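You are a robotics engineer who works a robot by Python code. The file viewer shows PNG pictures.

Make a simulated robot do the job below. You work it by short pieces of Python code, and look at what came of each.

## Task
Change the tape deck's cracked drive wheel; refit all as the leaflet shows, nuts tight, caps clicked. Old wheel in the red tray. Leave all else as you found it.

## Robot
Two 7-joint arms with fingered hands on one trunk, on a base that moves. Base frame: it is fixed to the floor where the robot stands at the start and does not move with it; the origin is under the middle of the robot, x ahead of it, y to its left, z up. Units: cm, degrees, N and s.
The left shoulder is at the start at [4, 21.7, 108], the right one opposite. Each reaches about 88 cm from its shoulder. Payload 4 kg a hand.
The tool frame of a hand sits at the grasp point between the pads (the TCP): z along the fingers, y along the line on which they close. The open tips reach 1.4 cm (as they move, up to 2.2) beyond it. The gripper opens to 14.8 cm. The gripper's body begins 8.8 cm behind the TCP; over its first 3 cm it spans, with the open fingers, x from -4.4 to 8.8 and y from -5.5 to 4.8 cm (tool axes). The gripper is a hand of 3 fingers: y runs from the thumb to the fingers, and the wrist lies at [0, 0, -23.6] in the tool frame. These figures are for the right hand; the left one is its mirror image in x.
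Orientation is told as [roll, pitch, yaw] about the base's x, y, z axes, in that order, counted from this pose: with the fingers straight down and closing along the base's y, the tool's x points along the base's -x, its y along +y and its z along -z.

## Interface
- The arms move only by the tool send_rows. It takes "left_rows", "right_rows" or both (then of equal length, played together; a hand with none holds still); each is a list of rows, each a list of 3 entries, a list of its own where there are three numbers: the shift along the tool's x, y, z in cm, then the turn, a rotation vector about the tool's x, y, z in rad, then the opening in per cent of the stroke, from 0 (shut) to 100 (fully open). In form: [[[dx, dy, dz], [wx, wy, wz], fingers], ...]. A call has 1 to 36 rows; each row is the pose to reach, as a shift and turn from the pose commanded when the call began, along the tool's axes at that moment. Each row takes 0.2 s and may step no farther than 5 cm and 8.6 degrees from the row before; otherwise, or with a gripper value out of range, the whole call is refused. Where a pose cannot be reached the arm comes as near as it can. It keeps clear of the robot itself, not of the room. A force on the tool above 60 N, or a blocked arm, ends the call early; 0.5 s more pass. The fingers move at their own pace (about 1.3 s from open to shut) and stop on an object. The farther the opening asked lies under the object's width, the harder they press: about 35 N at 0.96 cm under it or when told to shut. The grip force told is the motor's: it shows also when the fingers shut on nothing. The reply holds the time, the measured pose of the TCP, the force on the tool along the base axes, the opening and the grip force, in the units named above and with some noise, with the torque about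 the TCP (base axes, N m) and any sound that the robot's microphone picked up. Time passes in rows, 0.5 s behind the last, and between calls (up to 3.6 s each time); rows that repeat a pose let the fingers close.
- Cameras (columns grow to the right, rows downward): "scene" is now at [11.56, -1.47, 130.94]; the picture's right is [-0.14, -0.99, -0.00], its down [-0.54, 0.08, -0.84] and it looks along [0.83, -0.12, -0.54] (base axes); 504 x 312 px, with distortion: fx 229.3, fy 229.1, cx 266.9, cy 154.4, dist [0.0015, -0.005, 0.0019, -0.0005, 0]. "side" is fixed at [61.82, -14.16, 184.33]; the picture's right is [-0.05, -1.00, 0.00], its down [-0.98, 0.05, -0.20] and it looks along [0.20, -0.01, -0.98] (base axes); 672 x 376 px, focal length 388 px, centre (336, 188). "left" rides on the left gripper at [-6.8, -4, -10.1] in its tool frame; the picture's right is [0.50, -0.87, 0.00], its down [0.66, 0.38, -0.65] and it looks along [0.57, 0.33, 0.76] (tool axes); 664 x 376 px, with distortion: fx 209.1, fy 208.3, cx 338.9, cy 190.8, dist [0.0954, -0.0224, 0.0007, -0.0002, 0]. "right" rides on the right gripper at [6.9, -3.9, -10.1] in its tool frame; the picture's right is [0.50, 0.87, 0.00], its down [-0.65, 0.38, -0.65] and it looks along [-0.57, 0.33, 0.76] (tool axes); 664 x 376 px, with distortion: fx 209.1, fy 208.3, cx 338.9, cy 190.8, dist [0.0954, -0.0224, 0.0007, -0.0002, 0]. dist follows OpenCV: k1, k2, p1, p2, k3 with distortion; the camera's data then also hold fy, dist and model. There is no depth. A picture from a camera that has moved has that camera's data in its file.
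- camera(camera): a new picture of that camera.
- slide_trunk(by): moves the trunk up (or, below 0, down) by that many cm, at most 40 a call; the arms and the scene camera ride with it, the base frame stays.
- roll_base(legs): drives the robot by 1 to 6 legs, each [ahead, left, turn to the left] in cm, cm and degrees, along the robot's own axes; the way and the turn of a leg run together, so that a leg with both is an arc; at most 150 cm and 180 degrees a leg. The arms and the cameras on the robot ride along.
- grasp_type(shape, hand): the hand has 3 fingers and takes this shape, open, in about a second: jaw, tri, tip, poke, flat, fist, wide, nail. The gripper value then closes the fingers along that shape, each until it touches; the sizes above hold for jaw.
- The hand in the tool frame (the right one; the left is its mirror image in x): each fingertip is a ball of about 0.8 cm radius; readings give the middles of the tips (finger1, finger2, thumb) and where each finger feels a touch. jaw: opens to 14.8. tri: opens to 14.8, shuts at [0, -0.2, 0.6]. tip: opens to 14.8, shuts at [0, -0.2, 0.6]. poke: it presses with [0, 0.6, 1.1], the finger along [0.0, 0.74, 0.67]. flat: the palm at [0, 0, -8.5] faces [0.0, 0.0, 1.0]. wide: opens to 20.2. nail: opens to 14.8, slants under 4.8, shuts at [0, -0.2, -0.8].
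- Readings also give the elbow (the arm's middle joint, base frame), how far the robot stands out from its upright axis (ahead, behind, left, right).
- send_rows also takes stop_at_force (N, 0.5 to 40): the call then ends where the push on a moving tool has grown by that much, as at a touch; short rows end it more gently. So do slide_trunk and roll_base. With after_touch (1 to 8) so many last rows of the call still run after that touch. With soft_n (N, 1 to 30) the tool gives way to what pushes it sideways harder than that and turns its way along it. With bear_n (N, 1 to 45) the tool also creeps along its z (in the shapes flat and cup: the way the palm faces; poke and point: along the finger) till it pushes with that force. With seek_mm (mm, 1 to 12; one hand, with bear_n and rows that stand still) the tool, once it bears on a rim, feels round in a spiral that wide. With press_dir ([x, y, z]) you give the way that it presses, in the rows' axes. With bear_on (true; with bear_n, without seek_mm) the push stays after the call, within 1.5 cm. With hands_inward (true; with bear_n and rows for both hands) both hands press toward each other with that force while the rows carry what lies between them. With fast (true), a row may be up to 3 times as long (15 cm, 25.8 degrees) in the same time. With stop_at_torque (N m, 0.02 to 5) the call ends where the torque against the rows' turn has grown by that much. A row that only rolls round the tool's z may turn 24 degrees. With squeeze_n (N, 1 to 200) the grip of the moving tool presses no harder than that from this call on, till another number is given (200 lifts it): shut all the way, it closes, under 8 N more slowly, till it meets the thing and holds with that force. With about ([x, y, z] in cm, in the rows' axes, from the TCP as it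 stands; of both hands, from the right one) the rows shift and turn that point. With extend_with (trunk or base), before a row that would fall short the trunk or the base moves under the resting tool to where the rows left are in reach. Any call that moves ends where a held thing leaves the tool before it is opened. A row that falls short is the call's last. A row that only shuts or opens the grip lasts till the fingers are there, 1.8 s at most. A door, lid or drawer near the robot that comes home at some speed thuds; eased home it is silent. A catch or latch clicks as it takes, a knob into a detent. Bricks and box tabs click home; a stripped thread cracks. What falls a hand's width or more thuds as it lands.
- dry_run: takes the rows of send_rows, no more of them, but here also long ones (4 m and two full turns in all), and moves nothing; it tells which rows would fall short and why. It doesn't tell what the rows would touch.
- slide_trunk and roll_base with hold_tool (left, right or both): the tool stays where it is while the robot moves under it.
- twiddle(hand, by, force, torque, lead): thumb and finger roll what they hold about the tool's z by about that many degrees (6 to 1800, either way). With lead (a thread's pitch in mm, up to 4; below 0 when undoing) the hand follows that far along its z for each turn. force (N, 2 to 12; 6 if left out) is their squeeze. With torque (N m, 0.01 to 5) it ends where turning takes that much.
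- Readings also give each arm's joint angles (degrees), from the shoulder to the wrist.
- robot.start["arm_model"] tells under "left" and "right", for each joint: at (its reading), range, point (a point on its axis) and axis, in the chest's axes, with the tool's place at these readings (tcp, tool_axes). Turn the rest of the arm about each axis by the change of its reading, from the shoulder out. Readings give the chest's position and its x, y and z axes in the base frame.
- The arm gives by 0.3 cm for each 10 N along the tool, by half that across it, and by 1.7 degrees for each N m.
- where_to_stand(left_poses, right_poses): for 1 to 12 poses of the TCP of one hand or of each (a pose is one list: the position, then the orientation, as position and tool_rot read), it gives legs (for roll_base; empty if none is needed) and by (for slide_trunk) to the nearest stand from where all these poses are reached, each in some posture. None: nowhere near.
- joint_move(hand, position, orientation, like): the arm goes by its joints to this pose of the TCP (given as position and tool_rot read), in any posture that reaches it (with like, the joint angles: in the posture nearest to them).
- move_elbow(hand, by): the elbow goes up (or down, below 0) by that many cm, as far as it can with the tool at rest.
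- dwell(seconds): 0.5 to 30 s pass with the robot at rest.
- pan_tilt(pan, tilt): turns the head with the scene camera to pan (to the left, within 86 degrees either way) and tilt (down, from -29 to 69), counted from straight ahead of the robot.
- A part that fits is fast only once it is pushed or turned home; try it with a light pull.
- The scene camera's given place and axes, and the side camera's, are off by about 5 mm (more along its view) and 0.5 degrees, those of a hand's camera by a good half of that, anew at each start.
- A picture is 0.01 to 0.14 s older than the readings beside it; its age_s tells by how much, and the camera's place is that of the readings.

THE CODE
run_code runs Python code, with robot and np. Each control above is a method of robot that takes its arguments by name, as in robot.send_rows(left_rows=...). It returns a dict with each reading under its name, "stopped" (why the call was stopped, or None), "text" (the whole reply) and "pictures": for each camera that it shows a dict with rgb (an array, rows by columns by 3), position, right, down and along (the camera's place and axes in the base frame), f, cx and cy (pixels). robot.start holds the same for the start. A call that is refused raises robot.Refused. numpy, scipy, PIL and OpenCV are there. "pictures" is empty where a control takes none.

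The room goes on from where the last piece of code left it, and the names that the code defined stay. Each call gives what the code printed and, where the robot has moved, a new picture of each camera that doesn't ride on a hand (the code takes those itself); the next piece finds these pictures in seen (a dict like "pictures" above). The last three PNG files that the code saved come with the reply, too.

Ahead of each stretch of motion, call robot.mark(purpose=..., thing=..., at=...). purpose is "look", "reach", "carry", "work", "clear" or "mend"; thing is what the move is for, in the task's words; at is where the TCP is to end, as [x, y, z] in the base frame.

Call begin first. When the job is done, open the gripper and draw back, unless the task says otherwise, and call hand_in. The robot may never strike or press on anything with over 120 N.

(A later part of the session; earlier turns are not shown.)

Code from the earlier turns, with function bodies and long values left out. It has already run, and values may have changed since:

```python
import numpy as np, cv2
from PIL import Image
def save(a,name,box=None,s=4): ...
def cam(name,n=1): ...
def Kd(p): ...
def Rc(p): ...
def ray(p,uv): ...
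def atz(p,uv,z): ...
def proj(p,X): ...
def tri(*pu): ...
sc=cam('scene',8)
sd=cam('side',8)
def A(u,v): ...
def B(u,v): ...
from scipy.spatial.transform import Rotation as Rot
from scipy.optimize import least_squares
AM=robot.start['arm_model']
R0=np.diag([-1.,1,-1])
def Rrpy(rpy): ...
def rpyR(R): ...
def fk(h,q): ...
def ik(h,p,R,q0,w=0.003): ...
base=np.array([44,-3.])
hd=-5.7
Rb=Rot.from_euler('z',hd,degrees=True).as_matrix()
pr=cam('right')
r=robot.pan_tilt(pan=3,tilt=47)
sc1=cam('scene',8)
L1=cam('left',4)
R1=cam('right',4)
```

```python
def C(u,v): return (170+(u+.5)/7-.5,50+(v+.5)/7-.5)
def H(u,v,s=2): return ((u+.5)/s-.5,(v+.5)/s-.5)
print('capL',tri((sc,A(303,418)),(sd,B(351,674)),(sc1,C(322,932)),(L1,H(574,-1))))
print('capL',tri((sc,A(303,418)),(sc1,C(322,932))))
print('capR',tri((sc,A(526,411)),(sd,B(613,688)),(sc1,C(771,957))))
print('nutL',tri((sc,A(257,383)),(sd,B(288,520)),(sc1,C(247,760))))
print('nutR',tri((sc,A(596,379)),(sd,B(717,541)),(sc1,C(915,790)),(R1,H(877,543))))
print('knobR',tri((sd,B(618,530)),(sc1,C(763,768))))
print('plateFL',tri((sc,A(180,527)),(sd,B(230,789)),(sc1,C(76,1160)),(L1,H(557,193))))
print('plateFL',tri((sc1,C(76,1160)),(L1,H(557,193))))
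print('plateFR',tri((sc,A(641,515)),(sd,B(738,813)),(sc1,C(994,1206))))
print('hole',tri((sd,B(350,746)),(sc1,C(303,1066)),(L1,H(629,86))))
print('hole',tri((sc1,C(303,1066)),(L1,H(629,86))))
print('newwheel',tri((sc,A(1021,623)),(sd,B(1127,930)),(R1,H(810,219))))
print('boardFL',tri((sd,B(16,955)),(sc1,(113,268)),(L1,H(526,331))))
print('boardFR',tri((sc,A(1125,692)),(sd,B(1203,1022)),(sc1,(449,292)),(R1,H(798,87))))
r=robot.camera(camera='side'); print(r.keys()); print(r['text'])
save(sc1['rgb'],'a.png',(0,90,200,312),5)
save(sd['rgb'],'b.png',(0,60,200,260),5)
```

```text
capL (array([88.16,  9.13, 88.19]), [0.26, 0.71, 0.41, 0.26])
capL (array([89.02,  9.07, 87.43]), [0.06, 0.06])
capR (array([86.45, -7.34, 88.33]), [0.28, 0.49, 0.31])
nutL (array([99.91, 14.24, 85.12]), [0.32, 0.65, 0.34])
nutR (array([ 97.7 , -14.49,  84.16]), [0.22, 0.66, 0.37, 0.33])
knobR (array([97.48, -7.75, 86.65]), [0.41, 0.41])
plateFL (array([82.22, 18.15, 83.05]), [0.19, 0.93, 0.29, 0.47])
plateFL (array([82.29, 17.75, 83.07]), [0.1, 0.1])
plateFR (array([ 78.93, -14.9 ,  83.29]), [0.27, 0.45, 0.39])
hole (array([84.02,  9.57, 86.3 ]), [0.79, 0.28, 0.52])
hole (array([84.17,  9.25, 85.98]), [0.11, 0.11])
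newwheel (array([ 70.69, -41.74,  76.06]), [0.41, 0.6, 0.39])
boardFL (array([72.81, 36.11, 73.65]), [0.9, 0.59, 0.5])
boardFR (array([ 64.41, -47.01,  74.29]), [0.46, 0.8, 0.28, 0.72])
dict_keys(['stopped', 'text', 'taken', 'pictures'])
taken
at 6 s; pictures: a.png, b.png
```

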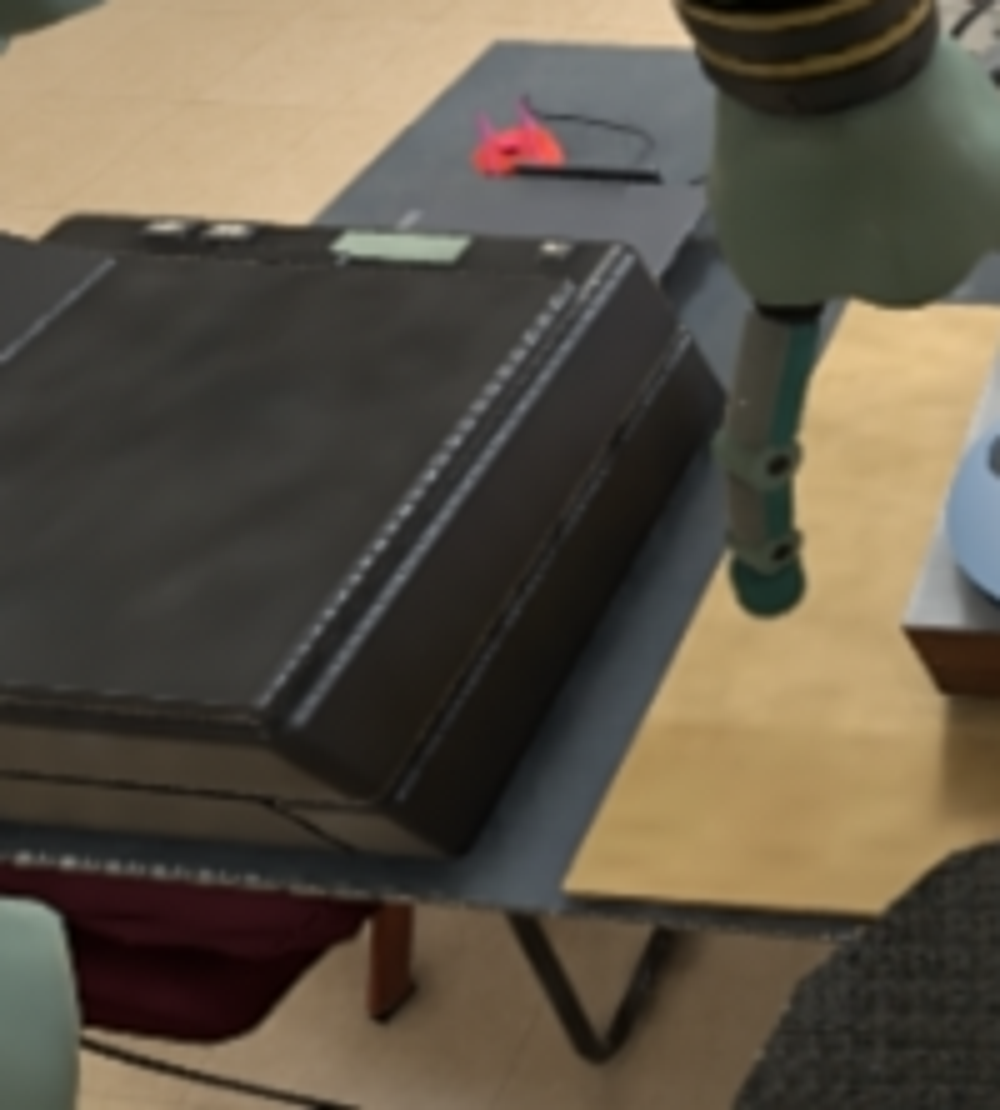

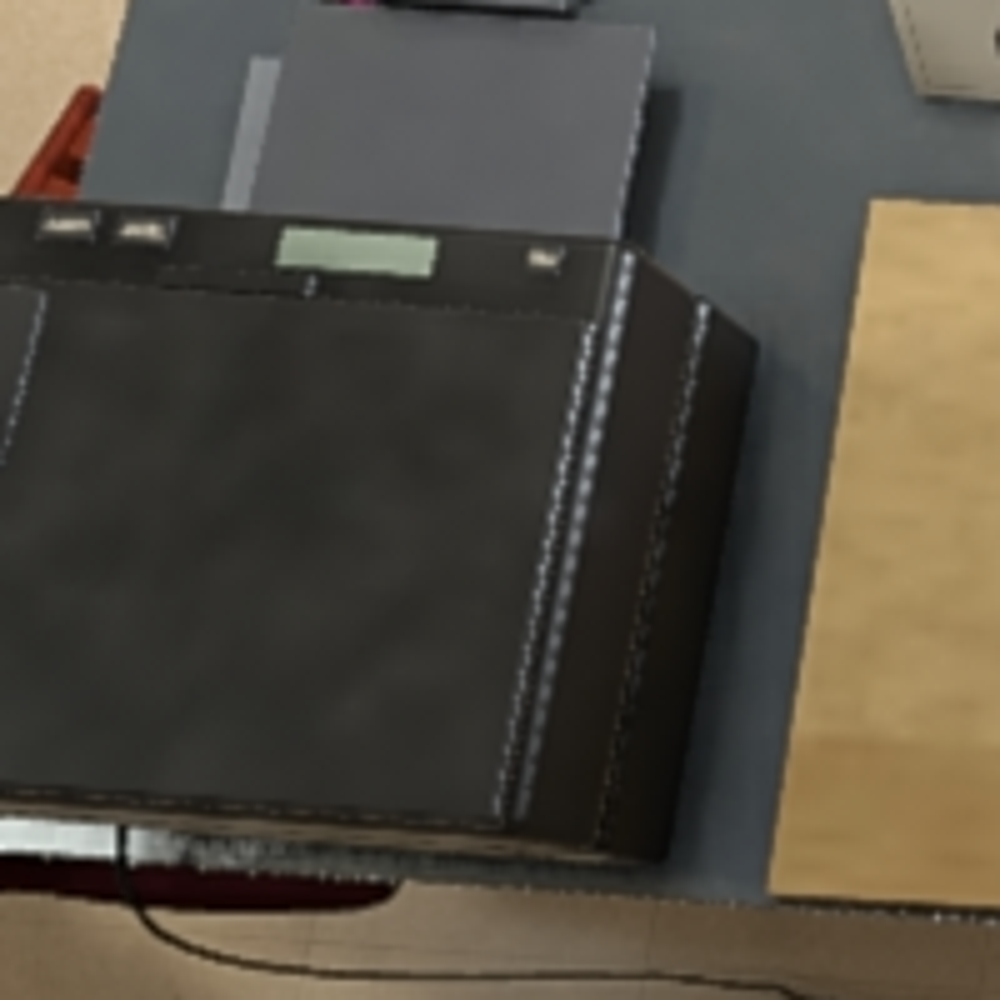

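```python
print('printer',tri((sc1,(625/5,90+247/5)),(sd,(628/5,60+248/5))),tri((sc1,(262/5,90+712/5)),(sd,(500/5,60+822/5))))
from scipy.spatial.transform import Slerp
from scipy.interpolate import PchipInterpolator
ST={}
STROKE={'jaw':14.8,'tri':14.8,'tip':14.8,'nail':14.8,'wide':20.2}
OP={'left':100.,'right':100.}
def upd(r,show=None):
    for k,v in r.items():
        if k!='pictures': ST[k]=v
    ST['pics']=r.get('pictures')
    for h in ([show] if isinstance(show,str) else (show or [])): rep(h,r)
    return r
def rep(h,r=None):
    r=r or ST
    ex={k:v for k,v in r.items() if k not in ('text','pictures','pics','stopped','time_s') and not k.startswith(('left_','right_')) and k not in ('trunk travel left (down, up)','robot x, y, heading','stands out','chest position','chest axes','head pan, tilt')}
    ex.update({k:v for k,v in r.items() if k.startswith(h+'_') and k[len(h)+1:] not in ('position','tool_rot','wrist_force','moment','width','gripper_force','shape','fingertips','joint angles','elbow')})
    print(h,'t',r.get('time_s'),'stop:',r.get('stopped'),'p',r[h+'_position'],'rot',r[h+'_tool_rot'],'F',r[h+'_wrist_force'],'M',r[h+'_moment'],'w',r[h+'_width'],'g',r[h+'_gripper_force'],'tips',r[h+'_fingertips'],ex if ex else '')
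def pose(h): return np.array(ST[h+'_position'],float),Rrpy(ST[h+'_tool_rot'])
def pct(h,w): return float(np.clip(100*w/STROKE[ST[h+'_shape']],0,100))
def mkpath(h,way,rpy=None,w=None,n=None,vmax=3.6,wspan=(0,1),rspan=(0,1),start=None):
    p0,Rs=start or pose(h)
    pts=np.vstack([p0]+[np.array(x,float) for x in way])
    R1=Rs if rpy is None else Rrpy(rpy)
    d=np.r_[0,np.cumsum(np.maximum(np.linalg.norm(np.diff(pts,axis=0),axis=1),1e-4))]
    f=PchipInterpolator(d,pts); ss=np.linspace(0,d[-1],400); PP=f(ss)
    al=np.r_[0,np.cumsum(np.linalg.norm(np.diff(PP,axis=0),axis=1)+1e-9)]
    rv=Rot.from_matrix(Rs.T@R1).as_rotvec(); ang=np.degrees(np.linalg.norm(rv))
    need=int(max(2,np.ceil(1.35*al[-1]/vmax),np.ceil(1.4*ang/8/(rspan[1]-rspan[0])),np.ceil(np.sqrt(al[-1])*1.2)))
    if n==0: return need
    n=n or need
    t=np.arange(1,n+1)/n
    s=0.7*(3*t**2-2*t**3)+0.3*t
    o0=OP[h]; o1=o0 if w is None else pct(h,w)
    rows=[]
    for si in s:
        p=np.array([np.interp(si*al[-1],al,PP[:,k]) for k in range(3)])
        a=np.clip((si-rspan[0])/(rspan[1]-rspan[0]),0,1); b=np.clip((si-wspan[0])/(wspan[1]-wspan[0]),0,1)
        rows.append([[float(x) for x in Rs.T@(p-p0)],[float(x) for x in rv*a],float(o0+(o1-o0)*b)])
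    return rows
def send(rows,**kw):
    r=robot.send_rows(**{h+'_rows':v for h,v in rows.items()},**kw)
    for h,v in rows.items(): OP[h]=v[-1][2]
    return upd(r,list(rows))
def go(h,way,rpy=None,w=None,kw={},**a):
    return send({h:mkpath(h,way,rpy,w,**a)},**kw)
def go2(l,r_,kw={}):
    n=max(mkpath('left',n=0,**l),mkpath('right',n=0,**r_))
    return send({'left':mkpath('left',n=n,**l),'right':mkpath('right',n=n,**r_)},**kw)
def tips(h):
    p,R=pose(h); return p+np.array(ST[h+'_fingertips'])@R.T
def circ(T):
    T=np.array(T)[:,:2]; s=np.linalg.lstsq(np.c_[2*T,np.ones(len(T))],(T**2).sum(1),rcond=None)[0]
    return s[:2],np.sqrt(s[2]+s[:2]@s[:2])
# last readings
ST.update({'left_position':[78.98,9.49,104.73],'left_tool_rot':[0.1,0.2,-4.8],'left_shape':'jaw','right_position':[70.97,-53.61,100.39],'right_tool_rot':[0,0.2,-4.8],'right_shape':'jaw'})
YAW=24.
robot.mark(purpose='reach',thing='left red cap',at=[88.3,9.1,86.8])
r=go('left',[[86.5,9.2,99],[88.3,9.1,92.5]],[0,0,YAW],4.6)
print(r['text'])
L2=cam('left',3); save(L2['rgb'],'a.png',None,2)
```

```text
printer (array([105.53,  38.82,  88.41]), [0.46, 0.46]) (array([75.57, 42.64, 89.25]), [0.62, 0.62])
left t 9.1 stop: None p [88.04, 9.02, 92.47] rot [0.2, 0.1, 24.0] F [0.3, 0.3, 0.0] M [0.01, 0.01, 0.0] w 4.47 g 0.0 tips [[-2.61, 1.55, 0.61], [2.6, 1.59, 0.6], [-0.08, -3.08, 0.59]] {"left joints allow a turn about the tool's z of": [160.0, -220.0]}
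time_s: 9.1
left_position: [88.04, 9.02, 92.47]
left_tool_rot: [0.2, 0.1, 24.0]
left_wrist_force: [0.3, 0.3, 0.0]
left_moment: [0.01, 0.01, 0.0]
left_width: 4.47
left_gripper_force: 0.0
left_shape: jaw
left_fingertips: [[-2.61, 1.55, 0.61], [2.6, 1.59, 0.6], [-0.08, -3.08, 0.59]]
left_joint angles: [87.0, 38.3, -85.1, 114.7, -129.0, 114.9, -22.9]
left_elbow: [80.45, 36.36, 114.74]
right_position: [71.0, -53.6, 100.36]
right_tool_rot: [0.0, 0.2, -4.8]
right_wrist_force: [-0.1, -0.4, 0.5]
right_moment: [-0.02, -0.01, 0.01]
right_width: 14.78
right_gripper_force: 0.0
right_shape: jaw
right_fingertips: [[7.08, 4.09, 0.59], [-7.15, 4.1, 0.64], [0.06, -8.22, 0.57]]
right_joint angles: [68.6, 89.3, -52.0, 116.3, -131.4, 132.6, 69.1]
right_elbow: [44.98, -61.14, 116.79]
left joints allow a turn about the tool's z of: [160.0, -220.0]
trunk travel left (down, up): [-32.9, 17.6]
robot x, y, heading: [42.58, -2.63, -4.9]
stands out: [55.3, 27.6, 48.3, 64.8]
chest position: [43.02, -2.73, 115.73]
chest axes: [[0.9963, -0.0855, -0.0035], [0.0855, 0.9963, 0.0012], [0.0034, -0.0015, 1.0]]
head pan, tilt: [2.9, 47.1]
at 9 s; pictures: scene, side, a.png
```

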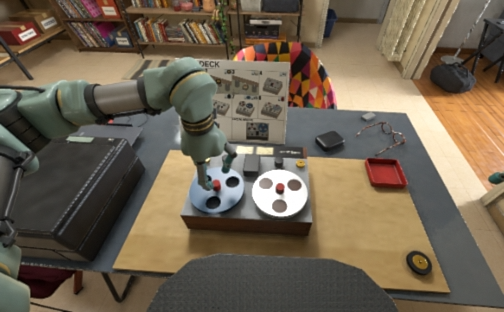

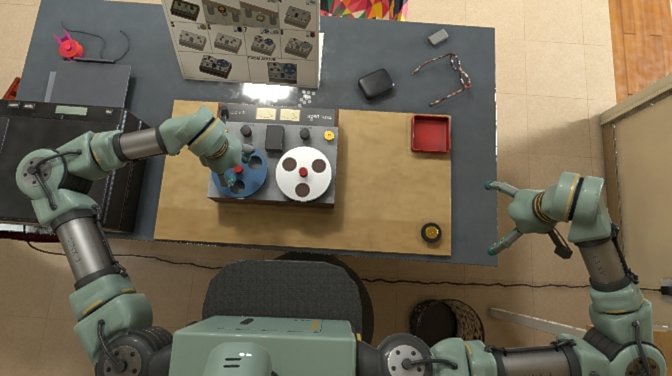

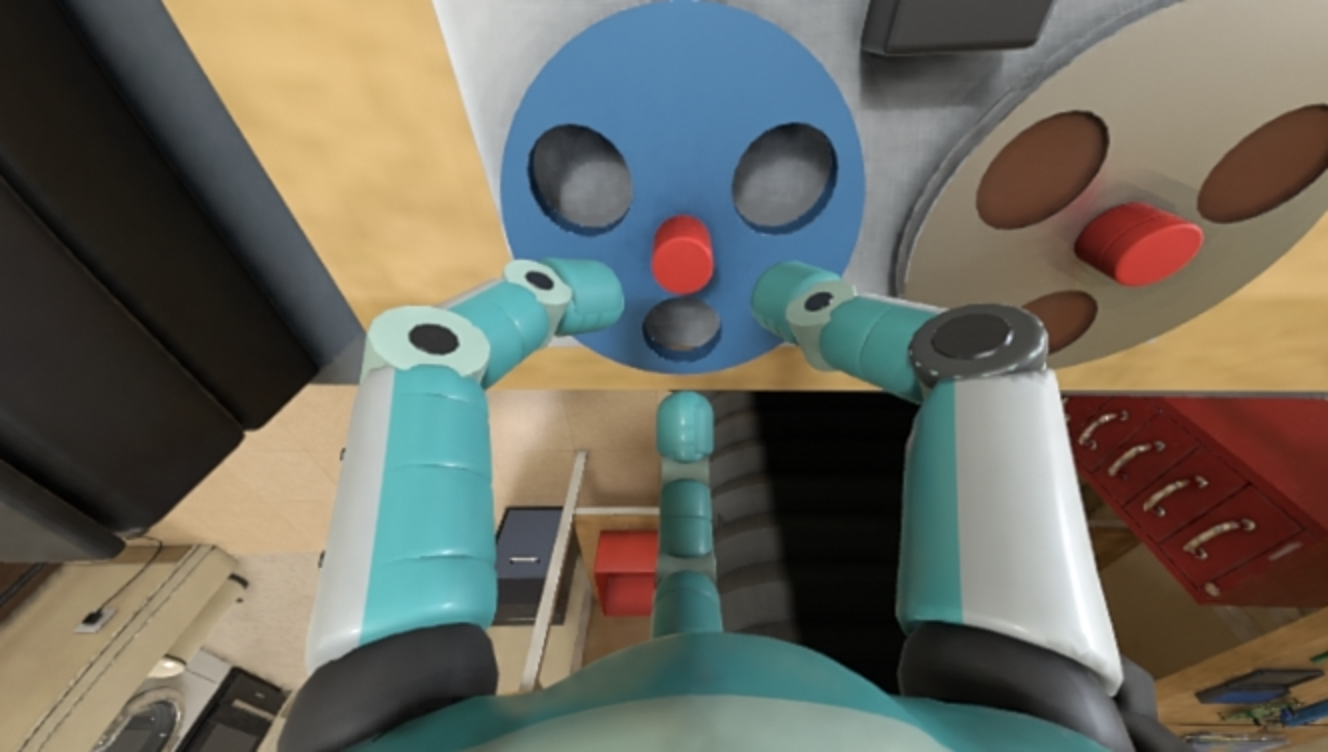

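```python
def mark_img(p,pts,name,box=None,s=3,circles=[]):
    im=Image.fromarray(p['rgb']); box=box or (0,0,im.width,im.height)
    im=np.array(im.crop(box).resize((int((box[2]-box[0])*s),int((box[3]-box[1])*s)),Image.BICUBIC))
    cv=lambda uv:(int(round((uv[0]-box[0]+.5)*s-.5)),int(round((uv[1]-box[1]+.5)*s-.5)))
    for X in pts: cv2.drawMarker(im,cv(proj(p,X)),(255,255,0),cv2.MARKER_CROSS,10,1)
    for c,rad in circles:
        for a in np.linspace(0,2*np.pi,40,endpoint=False):
            cv2.circle(im,cv(proj(p,np.array(c)+rad*np.array([np.cos(a),np.sin(a),0]))),1,(0,255,0),-1)
    Image.fromarray(im).save(name)
print('capL',tri((L2,H(683,264)),(sc1,C(322,932)),(sd,B(351,674))),tri((L2,H(683,264)),(sc1,C(322,932))),tri((L2,H(683,264)),(L1,H(574,-1))))
print('capR',tri((L2,H(1158,254)),(sc1,C(771,957))))
print('hole',tri((L2,H(682,329)),(L1,H(629,86))),tri((L2,H(682,329)),(sc1,C(303,1066))))
print('hole2',tri((L2,H(581,180)),(sc1,C(243,912))))
for z in (85.6,86,86.4):
    P_=[atz(L2,H(*uv),z) for uv in [(501,190),(865,200),(684,0),(683,373),(540,68),(826,72)]]
    print(z,circ(P_))
mark_img(L2,list(tips('left')),'a.png',(230,0,450,250),5)
```

```text
capL (array([88.55,  9.21, 87.87]), [0.45, 0.33, 0.78]) (array([88.75,  8.87, 87.8 ]), [0.06, 0.06]) (array([88.23,  8.97, 86.74]), [0.12, 0.12])
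capR (array([87.08, -7.7 , 87.75]), [0.03, 0.03])
hole (array([84.15,  9.26, 85.22]), [0.02, 0.02]) (array([84.39,  9.35, 85.62]), [0.1, 0.1])
hole2 (array([91.37, 12.52, 85.64]), [0.15, 0.15])
85.6 (array([88.68,  8.84]), np.float64(7.119123090910422))
86 (array([88.85,  8.82]), np.float64(6.9523988967451364))
86.4 (array([89.01,  8.81]), np.float64(6.78567470257859))
at 9 s; pictures: a.png
```

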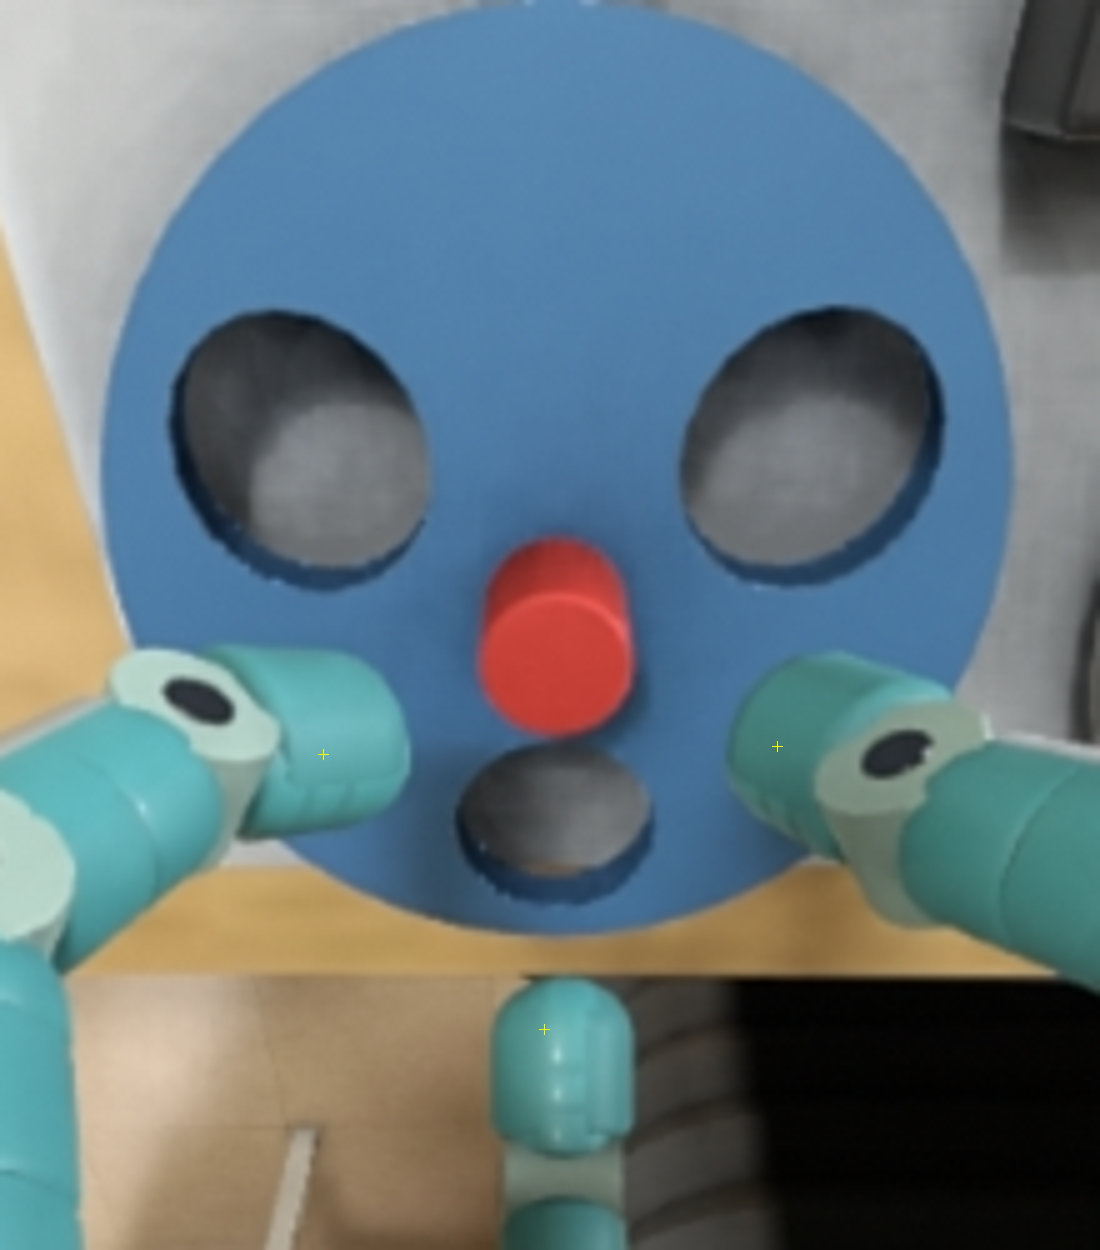

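```python
def grip(h,w,n=1,**kw):
    return send({h:[[[0,0,0],[0,0,0],pct(h,w)]]*n},**kw)
r=go('left',[[88.5,9.1,90],[88.6,9.1,87.3]],[0,0,YAW],4.4,kw=dict(stop_at_force=6))
L3=cam('left',2)
r=grip('left',0,squeeze_n=20)
print(r['text'])
T=tips('left'); print(T,circ(T))
L4=cam('left',2)
mark_img(L3,[],'a.png',(230,60,450,260),4);mark_img(L4,list(T),'b.png',(230,60,450,260),4)
```

```text
left t 11.8 stop: None p [88.66, 9.37, 87.42] rot [0.0, -0.4, 23.9] F [-0.2, -0.3, 0.8] M [0.02, -0.02, 0.03] w 4.48 g 0.1 tips [[-2.7, 1.47, 0.61], [2.67, 1.45, 0.65], [-0.08, -3.08, 0.59]] {"left joints allow a turn about the tool's z of": [160.0, -220.0]}
left t 13.3 stop: None p [88.68, 9.29, 87.29] rot [0.0, -0.4, 23.9] F [-0.3, 0.7, -0.3] M [-0.01, 0.0, -0.01] w 1.94 g 13.8 tips [[-1.27, 0.77, 0.63], [1.56, 0.92, 0.71], [-0.03, -1.87, 0.51]] {"left joints allow a turn about the tool's z of": [160.0, -220.0], 'left_mean force': [-0.12, -0.07, -0.32], 'left_touch': [[-0.87, 0.5, 0.54], [1.09, 0.53, 0.51], [0.04, -1.25, 0.57]]}
time_s: 13.3
left_position: [88.68, 9.29, 87.29]
left_tool_rot: [0.0, -0.4, 23.9]
left_wrist_force: [-0.3, 0.7, -0.3]
left_mean force: [-0.12, -0.07, -0.32]
left_moment: [-0.01, 0.0, -0.01]
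left_width: 1.94
left_gripper_force: 13.8
left_shape: jaw
left_fingertips: [[-1.27, 0.77, 0.63], [1.56, 0.92, 0.71], [-0.03, -1.87, 0.51]]
left_touch: [[-0.87, 0.5, 0.54], [1.09, 0.53, 0.51], [0.04, -1.25, 0.57]]
left_joint angles: [81.4, 38.3, -87.4, 113.2, -133.1, 109.6, -21.8]
left_elbow: [80.25, 36.54, 111.42]
right_position: [71.02, -53.75, 100.2]
right_tool_rot: [0.0, 0.2, -4.8]
right_wrist_force: [-0.4, -0.2, -0.7]
right_mean force: [0.07, -0.01, 0.02]
right_moment: [0.03, 0.02, 0.01]
right_width: 14.78
right_gripper_force: 0.0
right_shape: jaw
right_fingertips: [[7.08, 4.09, 0.59], [-7.15, 4.1, 0.64], [0.06, -8.22, 0.57]]
right_joint angles: [68.6, 89.3, -52.0, 116.3, -131.4, 132.6, 69.1]
right_elbow: [44.98, -61.14, 116.79]
left joints allow a turn about the tool's z of: [160.0, -220.0]
trunk travel left (down, up): [-32.9, 17.6]
robot x, y, heading: [42.58, -2.63, -4.9]
stands out: [55.7, 27.6, 48.2, 64.8]
chest position: [43.05, -2.74, 115.73]
chest axes: [[0.9963, -0.0855, -0.0037], [0.0855, 0.9963, 0.0012], [0.0036, -0.0015, 1.0]]
head pan, tilt: [2.9, 47.1]
[[89.53 10.51 86.67]
 [86.89  9.5  86.57]
 [89.47  7.59 86.78]] (array([88.56,  9.07]), np.float64(1.7330486180735016))
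at 13 s; pictures: scene, side, a.png, b.png
```

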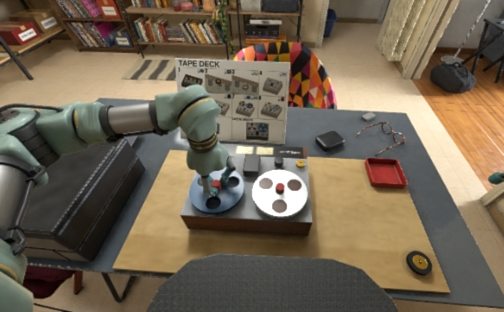

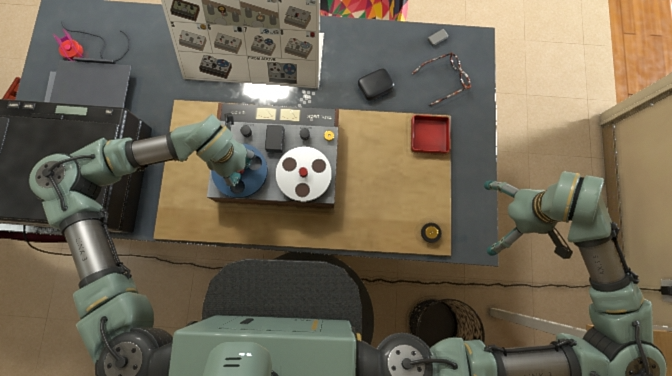

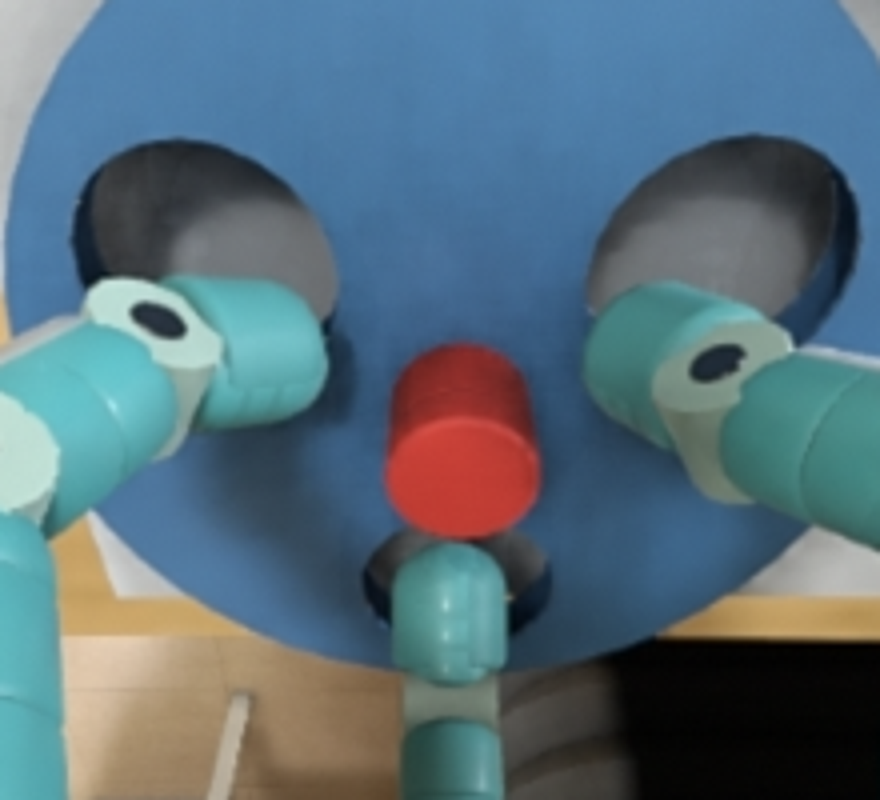

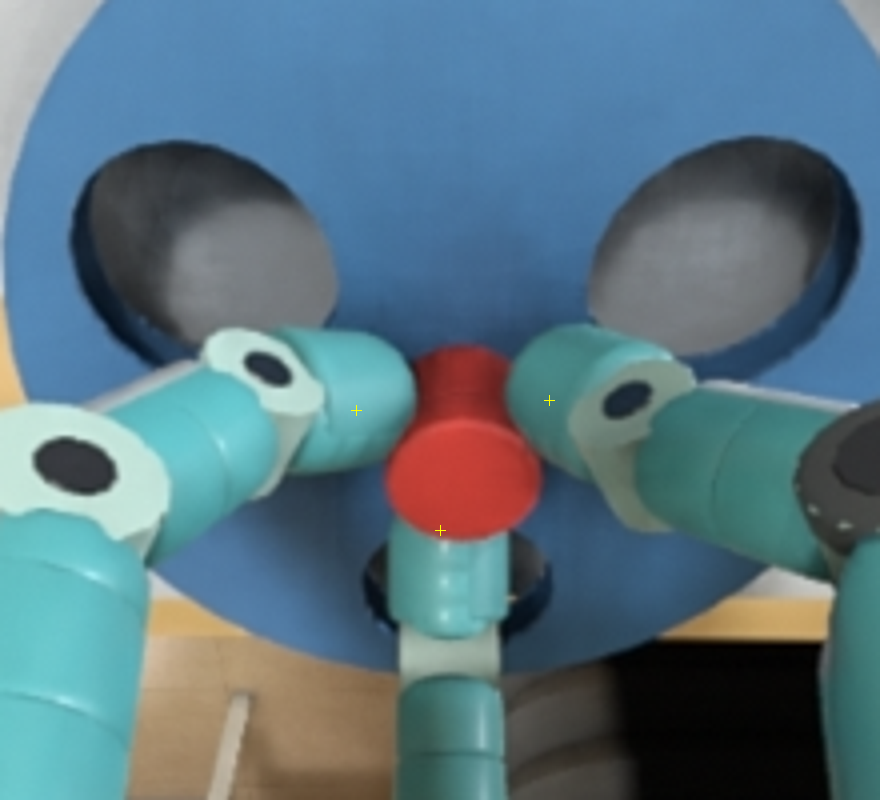

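```python
for i in range(4):
    p=cam('left'); print(p['position'],np.round(p['along'],4).tolist())
REC={}
REC['capL']=dict(p=[88.67,9.3,87.35],c=circ(T)[0])
robot.mark(purpose='work',thing='left red cap',at=[88.67,9.3,91.3])
rows=[[[0,0,-d],[0,0,0],0] for d in (0.15,0.35,0.6,0.9,1.3,1.9,2.7,3.5,4.0)]
r=send({'left':rows},stop_at_force=25,squeeze_n=30); print(r['text'][:600])
L5=cam('left',2); save(L5['rgb'],'a.png',(200,20,480,260),4)
```

```text
[96.33  8.52 97.53] [-0.6456, 0.0709, -0.7604]
[96.33  8.52 97.53] [-0.6456, 0.0709, -0.7604]
[96.33  8.52 97.53] [-0.6456, 0.0709, -0.7604]
[96.33  8.52 97.53] [-0.6456, 0.0709, -0.7604]
left t 15.9 stop: None p [88.59, 9.1, 91.38] rot [-0.1, -0.3, 24.0] F [0.7, -0.7, -0.1] M [-0.01, -0.02, 0.0] w 2.05 g 20.2 tips [[-1.2, 0.72, 0.49], [1.36, 0.84, 0.48], [-0.03, -1.75, 0.54]] {"left joints allow a turn about the tool's z of": [160.0, -220.0], 'heard': 'pop', 'left_touch': [[-0.81, 0.46, 0.36], [1.12, 0.47, 0.35], [-0.04, -1.31, 0.39]]}
time_s: 15.9
left_position: [88.59, 9.1, 91.38]
left_tool_rot: [-0.1, -0.3, 24.0]
left_wrist_force: [0.7, -0.7, -0.1]
left_moment: [-0.01, -0.02, 0.0]
left_width: 2.05
left_gripper_force: 20.2
left_shape: jaw
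left_fingertips: [[-1.2, 0.72, 0.49], [1.36, 0.84, 0.48], [-0.03, -1.75, 0.54]]
left_touch: [[-0.81, 0.46, 0.36], [1.12, 0.47, 0.35], [-0.04, -1.31, 0.39]]
left_joint angles: [85.0, 38.1, -84.8, 113.5, -131.1, 114.4, -23.8]
left_elbow: [80.51, 36.07, 113.82]
right_position: [71.0, -53.76, 100.21]
right_tool_rot: [0.0, 0.2, -4.8]
right_wrist_force: [0.4, 0.6, 0.2]
right_moment: [0.02, -0.0
at 16 s; pictures: scene, side, a.png
```

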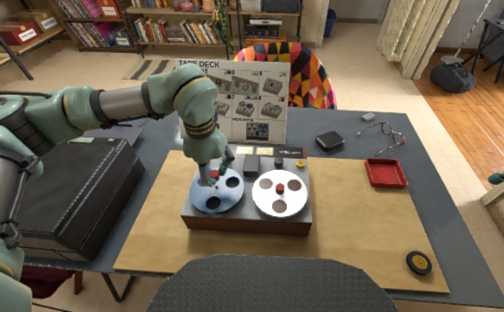

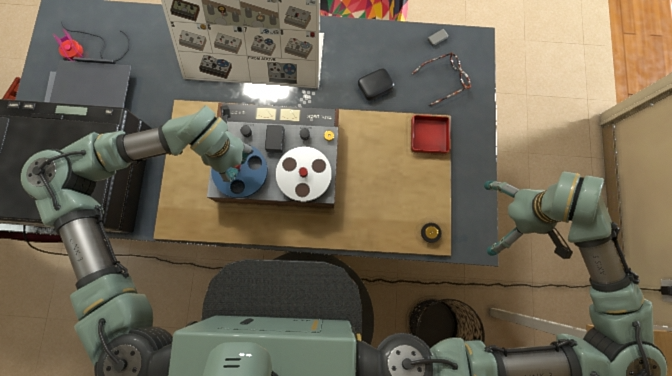

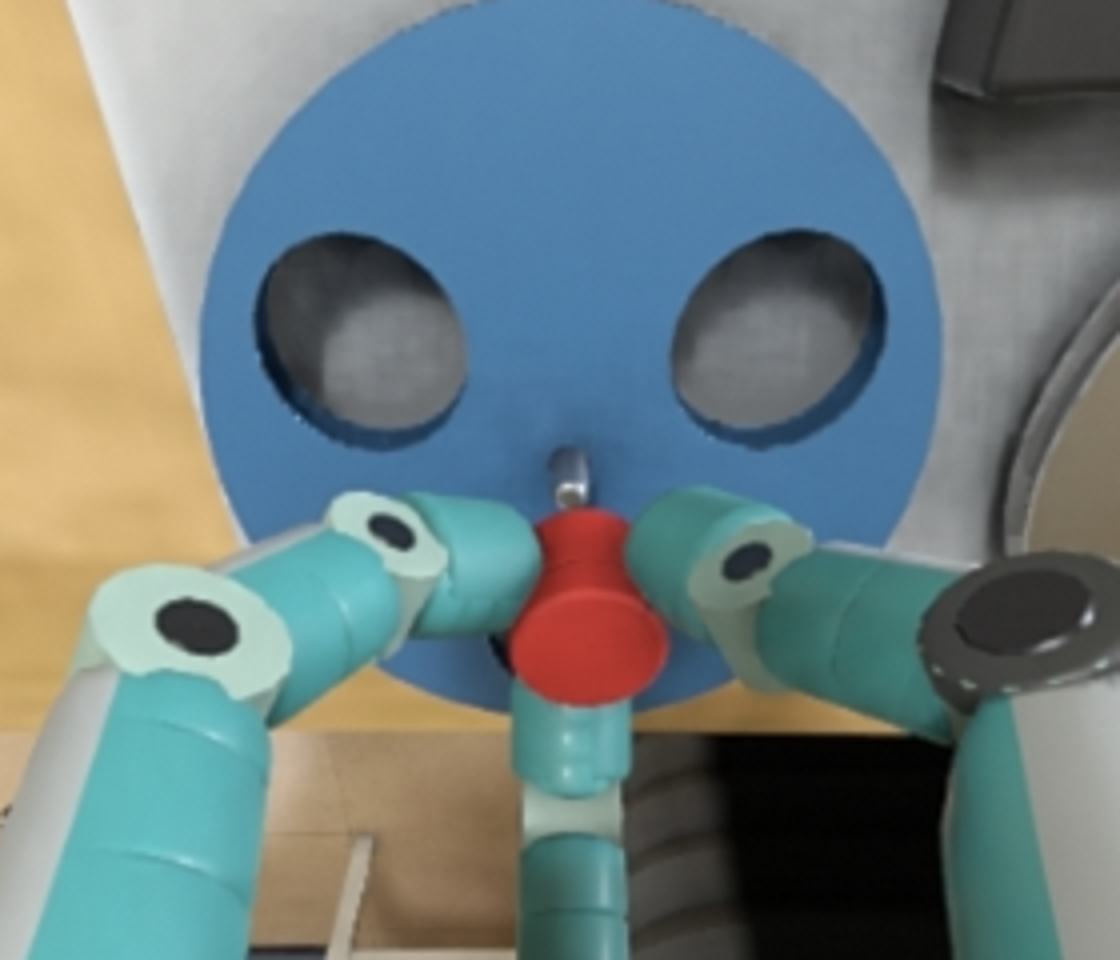

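```python
def campose(h):
    p=cam(h); s=-1 if h=='left' else 1
    P_,R=pose(h); return R.T@(np.array(p['position'])-P_)
print(campose('left'),campose('right'))
O=np.array([87.75,0.81]); TH=np.radians(-5.6)
def D(u,v,z): return np.array([O[0]+u*np.cos(TH)-v*np.sin(TH),O[1]+u*np.sin(TH)+v*np.cos(TH),z])
def toD(X):
    d=np.array(X)[:2]-O; return np.array([d[0]*np.cos(TH)+d[1]*np.sin(TH),-d[0]*np.sin(TH)+d[1]*np.cos(TH)])
l=dict(way=[D(1.2,16,92),D(3,26,88),D(3,28,79.5)],rpy=[0,0,YAW])
rr=dict(way=[[82,-25,99],[86.7,-9,96],[86.95,-7.45,92]],rpy=[0,0,YAW],w=4.4)
n=max(mkpath('left',n=0,**l),mkpath('right',n=0,**rr)); print(n)
print(robot.dry_run(left_rows=mkpath('left',n=n,**l),right_rows=mkpath('right',n=n,**rr))['text'])
```

```text
[ -6.99  -3.95 -10.2 ] [  6.79  -3.84 -10.23]
20
every row is in reach
left fingertips at the last pose, as now bent (base frame): [[94.4, 29.6, 79.0], [92.0, 28.6, 79.0], [94.3, 26.8, 79.0]]
right fingertips at the last pose, as now bent (base frame): [[78.8, -6.4, 91.7], [91.8, -0.6, 91.8], [90.3, -14.7, 91.8]]
at 16 s; pictures: scene, side
```

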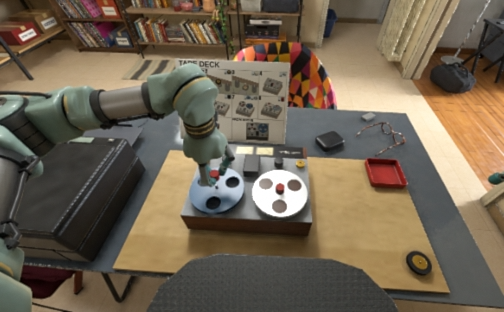

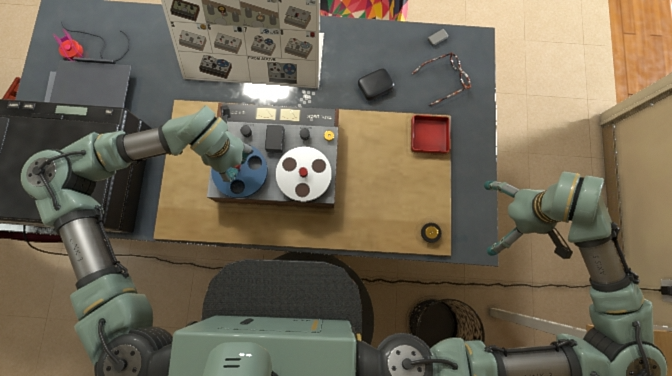

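```python
def mount(h):
    s=-1 if h=='left' else 1
    t=np.radians(40.9); e=np.array([-s*np.cos(np.pi/6),0.5,0]); z=np.array([0,0,1.])
    al=e*np.sin(t)+z*np.cos(t); dn=e*np.cos(t)-z*np.sin(t); rt=np.cross(dn,al)
    return np.array([s*6.85,-3.95,-10.15]),np.c_[rt,dn,al]
def cpose(h,p=None):
    p=p or cam(h); t,Rm=mount(h)
    R=Rot.from_matrix(Rc(p)@Rm.T).as_matrix(); return np.array(p['position'])-R@t,R
def showc(h):
    p,R=cpose(h); print('  cam-derived',h,p,rpyR(R))
for p in (L1,L2,L3,L4,L5):
    a,b=cpose('left',p); print(a,rpyR(b))
robot.mark(purpose='carry',thing='left red cap',at=list(D(3,28,77)))
r=go2(l,rr); showc('left'); showc('right'); print(D(3,28,79.5))
def down(h,dist,f=3,step=0.3,**kw):
    p,R=pose(h); n=int(np.ceil(dist/step))
    rows=[[list(R.T@np.array([0,0,-dist*(i+1)/n])),[0,0,0],OP[h]] for i in range(n)]
    return send({h:rows},stop_at_force=f,**kw)
r=down('left',3.6,f=2.5,step=0.3); showc('left')
L6=cam('left',2); save(L6['rgb'],'a.png',(200,20,480,260),3)
R2=cam('right',3); mark_img(R2,list(tips('right')),'b.png',None,2)
```

```text
[ 78.87   9.48 104.71] [ 0.15  0.07 -4.91]
[87.88  9.07 92.55] [ 0.07  0.09 24.1 ]
[88.57  9.36 87.42] [-0.09 -0.38 23.94]
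[88.54  9.37 87.33] [-0.09 -0.41 23.88]
[88.74  9.16 91.41] [-0.12 -0.44 24.06]
left t 21.2 stop: None p [93.74, 28.59, 79.53] rot [-0.1, 0.0, 23.9] F [0.0, 0.2, 0.7] M [0.03, 0.01, -0.02] w 1.98 g 20.6 tips [[-1.2, 0.72, 0.49], [1.36, 0.84, 0.48], [-0.03, -1.75, 0.54]] {"left joints allow a turn about the tool's z of": [130.0, -240.0], "right joints allow a turn about the tool's z of": [80.0, -290.0], 'left_touch': [[-0.91, 0.34, 0.38], [1.06, 0.54, 0.41], [0.02, -1.39, 0.32]]}
right t 21.2 stop: None p [87.05, -7.32, 92.27] rot [-0.1, -0.3, 24.1] F [0.1, 0.0, -0.1] M [0.03, 0.04, 0.02] w 4.47 g 0.1 tips [[2.5, 1.53, 0.49], [-2.5, 1.6, 0.58], [0.03, -3.01, 0.59]] {"left joints allow a turn about the tool's z of": [130.0, -240.0], "right joints allow a turn about the tool's z of": [80.0, -290.0]}
  cam-derived left [93.63 28.52 79.47] [-0.17 -0.08 23.93]
  cam-derived right [87.05 -7.25 92.26] [-0.21 -0.23 24.19]
[93.47 28.38 79.5 ]
left t 24.1 stop: None p [93.47, 28.53, 76.0] rot [-0.1, 0.0, 23.9] F [0.3, -0.2, -0.2] M [0.02, 0.0, 0.03] w 1.98 g 21.0 tips [[-1.28, 0.7, 0.51], [1.36, 0.84, 0.48], [-0.03, -1.75, 0.54]] {"left joints allow a turn about the tool's z of": [130.0, -240.0], 'left_touch': [[-0.92, 0.38, 0.38], [1.14, 0.45, 0.45], [0.01, -1.41, 0.38]]}
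  cam-derived left [93.53 28.49 75.91] [-0.19  0.01 23.89]
at 24 s; pictures: scene, side, a.png, b.png
```

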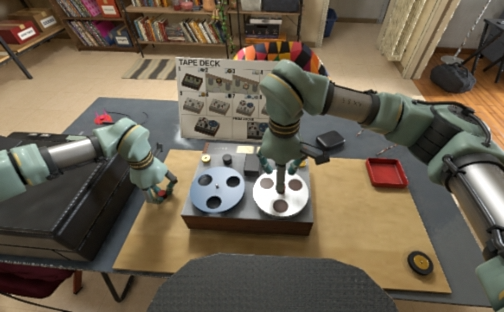

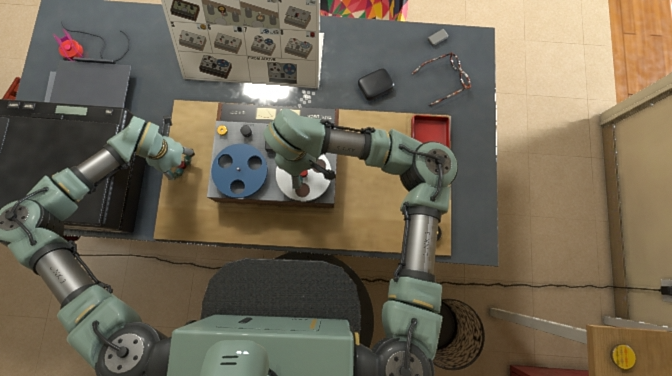

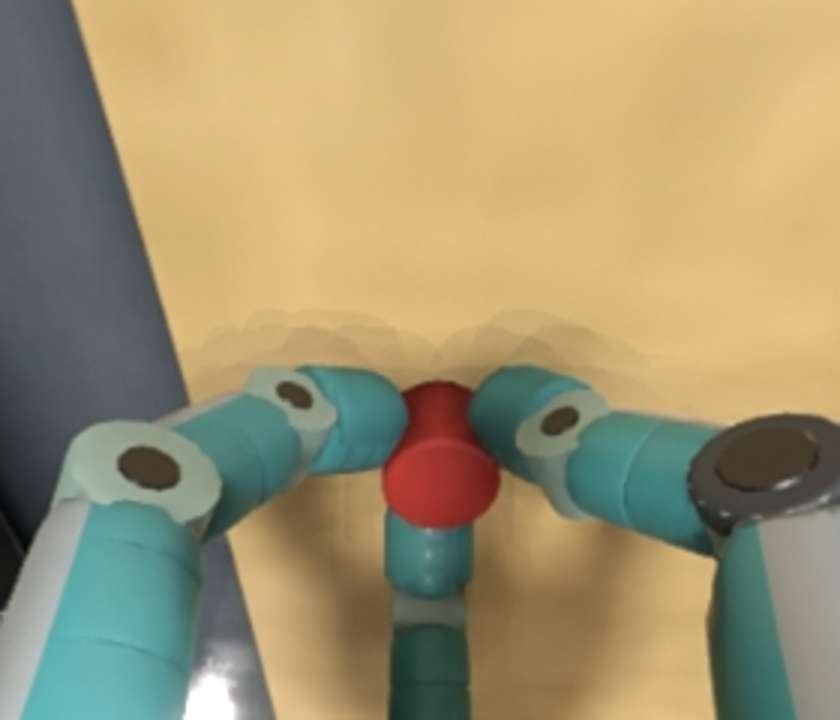

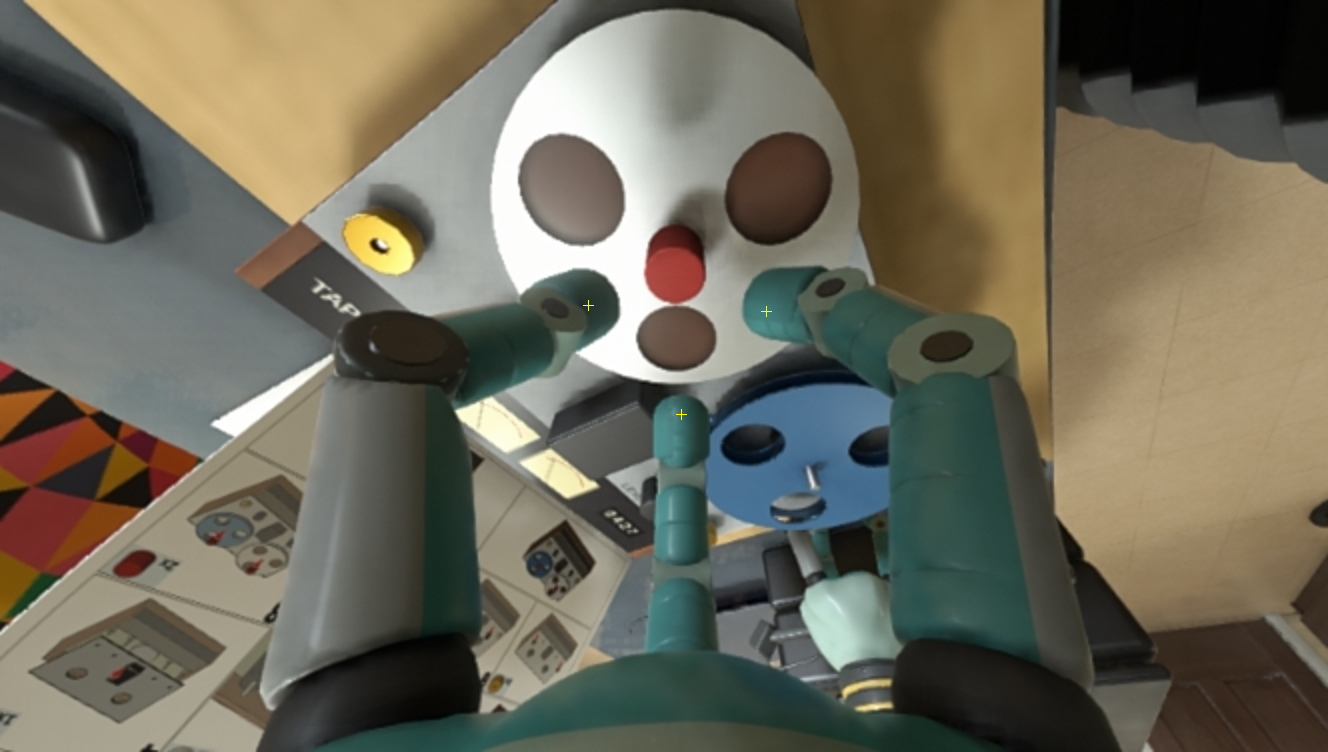

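```python
EST={}
def pose(h):
    if h in EST: return EST[h][0].copy(),EST[h][1].copy()
    return np.array(ST[h+'_position'],float),Rrpy(ST[h+'_tool_rot'])
def meas(h):
    a,Ra=np.array(ST[h+'_position'],float),Rrpy(ST[h+'_tool_rot']); b,Rb_=cpose(h)
    return (a+b)/2, Rot.from_matrix([Ra,Rb_]).mean().as_matrix()
def refresh(h,pred=None):
    m,R=meas(h)
    if pred is not None and np.linalg.norm(pred-m)<0.35: m=0.6*m+0.4*pred
    EST[h]=(m,R); print('  est',h,m,rpyR(R))
def send(rows,**kw):
    pr={h:pose(h)[0]+pose(h)[1]@np.array(v[-1][0]) for h,v in rows.items()}
    r=robot.send_rows(**{h+'_rows':v for h,v in rows.items()},**kw)
    for h,v in rows.items(): OP[h]=v[-1][2]
    upd(r,list(rows))
    plain=r['stopped'] is None and not any(k in kw for k in('bear_n','soft_n'))
    for h in rows: refresh(h,pr[h] if plain else None)
    return r
def rep(h,r=None):
    r=r or ST
    skip=('text','pictures','pics','stopped','time_s','trunk travel left (down, up)','robot x, y, heading','stands out','chest position','chest axes','head pan, tilt')
    ex={k:v for k,v in r.items() if k not in skip and not k.startswith(('left','right'))}
    ex.update({k[len(h)+1:]:v for k,v in r.items() if k.startswith(h+'_') and k[len(h)+1:] not in ('position','tool_rot','wrist_force','moment','width','gripper_force','shape','fingertips','joint angles','elbow')})
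    print(h,'t',r.get('time_s'),'stop:',r.get('stopped'),'p',r[h+'_position'],'F',r[h+'_wrist_force'],'M',r[h+'_moment'],'w',r[h+'_width'],'g',r[h+'_gripper_force'],'tips',r[h+'_fingertips'],ex if ex else '')
refresh('left');refresh('right')
r=down('left',2.0,f=2.5,step=0.2)
L6=cam('left',2); save(L6['rgb'],'a.png',(200,20,480,260),3)
print('capR',tri((R2,H(675,274)),(L2,H(1158,254))),tri((R2,H(675,274)),(sc1,C(771,957))), atz(R2,H(675,274),87.4))
```

```text
est left [93.5  28.51 75.95] [-0.15  0.   23.9 ]
  est right [87.07 -7.29 92.27] [-0.16 -0.26 24.04]
left t 25.1 stop: stopped in row 3 (left hand): the force on the tool changed by as much as was asked; the commanded pose now lies on the row's line, as far along as the tool got p [93.49, 28.49, 75.95] F [-0.4, -0.2, 0.8] M [0.0, -0.04, 0.02] w 2.05 g 25.8 tips [[-1.28, 0.7, 0.51], [1.36, 0.84, 0.48], [-0.01, -1.68, 0.5]] {'stopped in row 3 (left hand)': "the force on the tool changed by as much as was asked; the commanded pose now lies on the row's line, as far along as the tool got", 'touch': [[-0.81, 0.41, 0.44], [1.12, 0.52, 0.36], [0.05, -1.32, 0.35]]}
  est left [93.52 28.47 75.89] [-0.17  0.09 23.91]
capR (array([86.94, -7.83, 87.63]), [0.09, 0.09]) (array([86.94, -7.74, 87.74]), [0.12, 0.12]) [86.94 -7.69 87.4 ]
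at 25 s; pictures: scene, side, a.png
```

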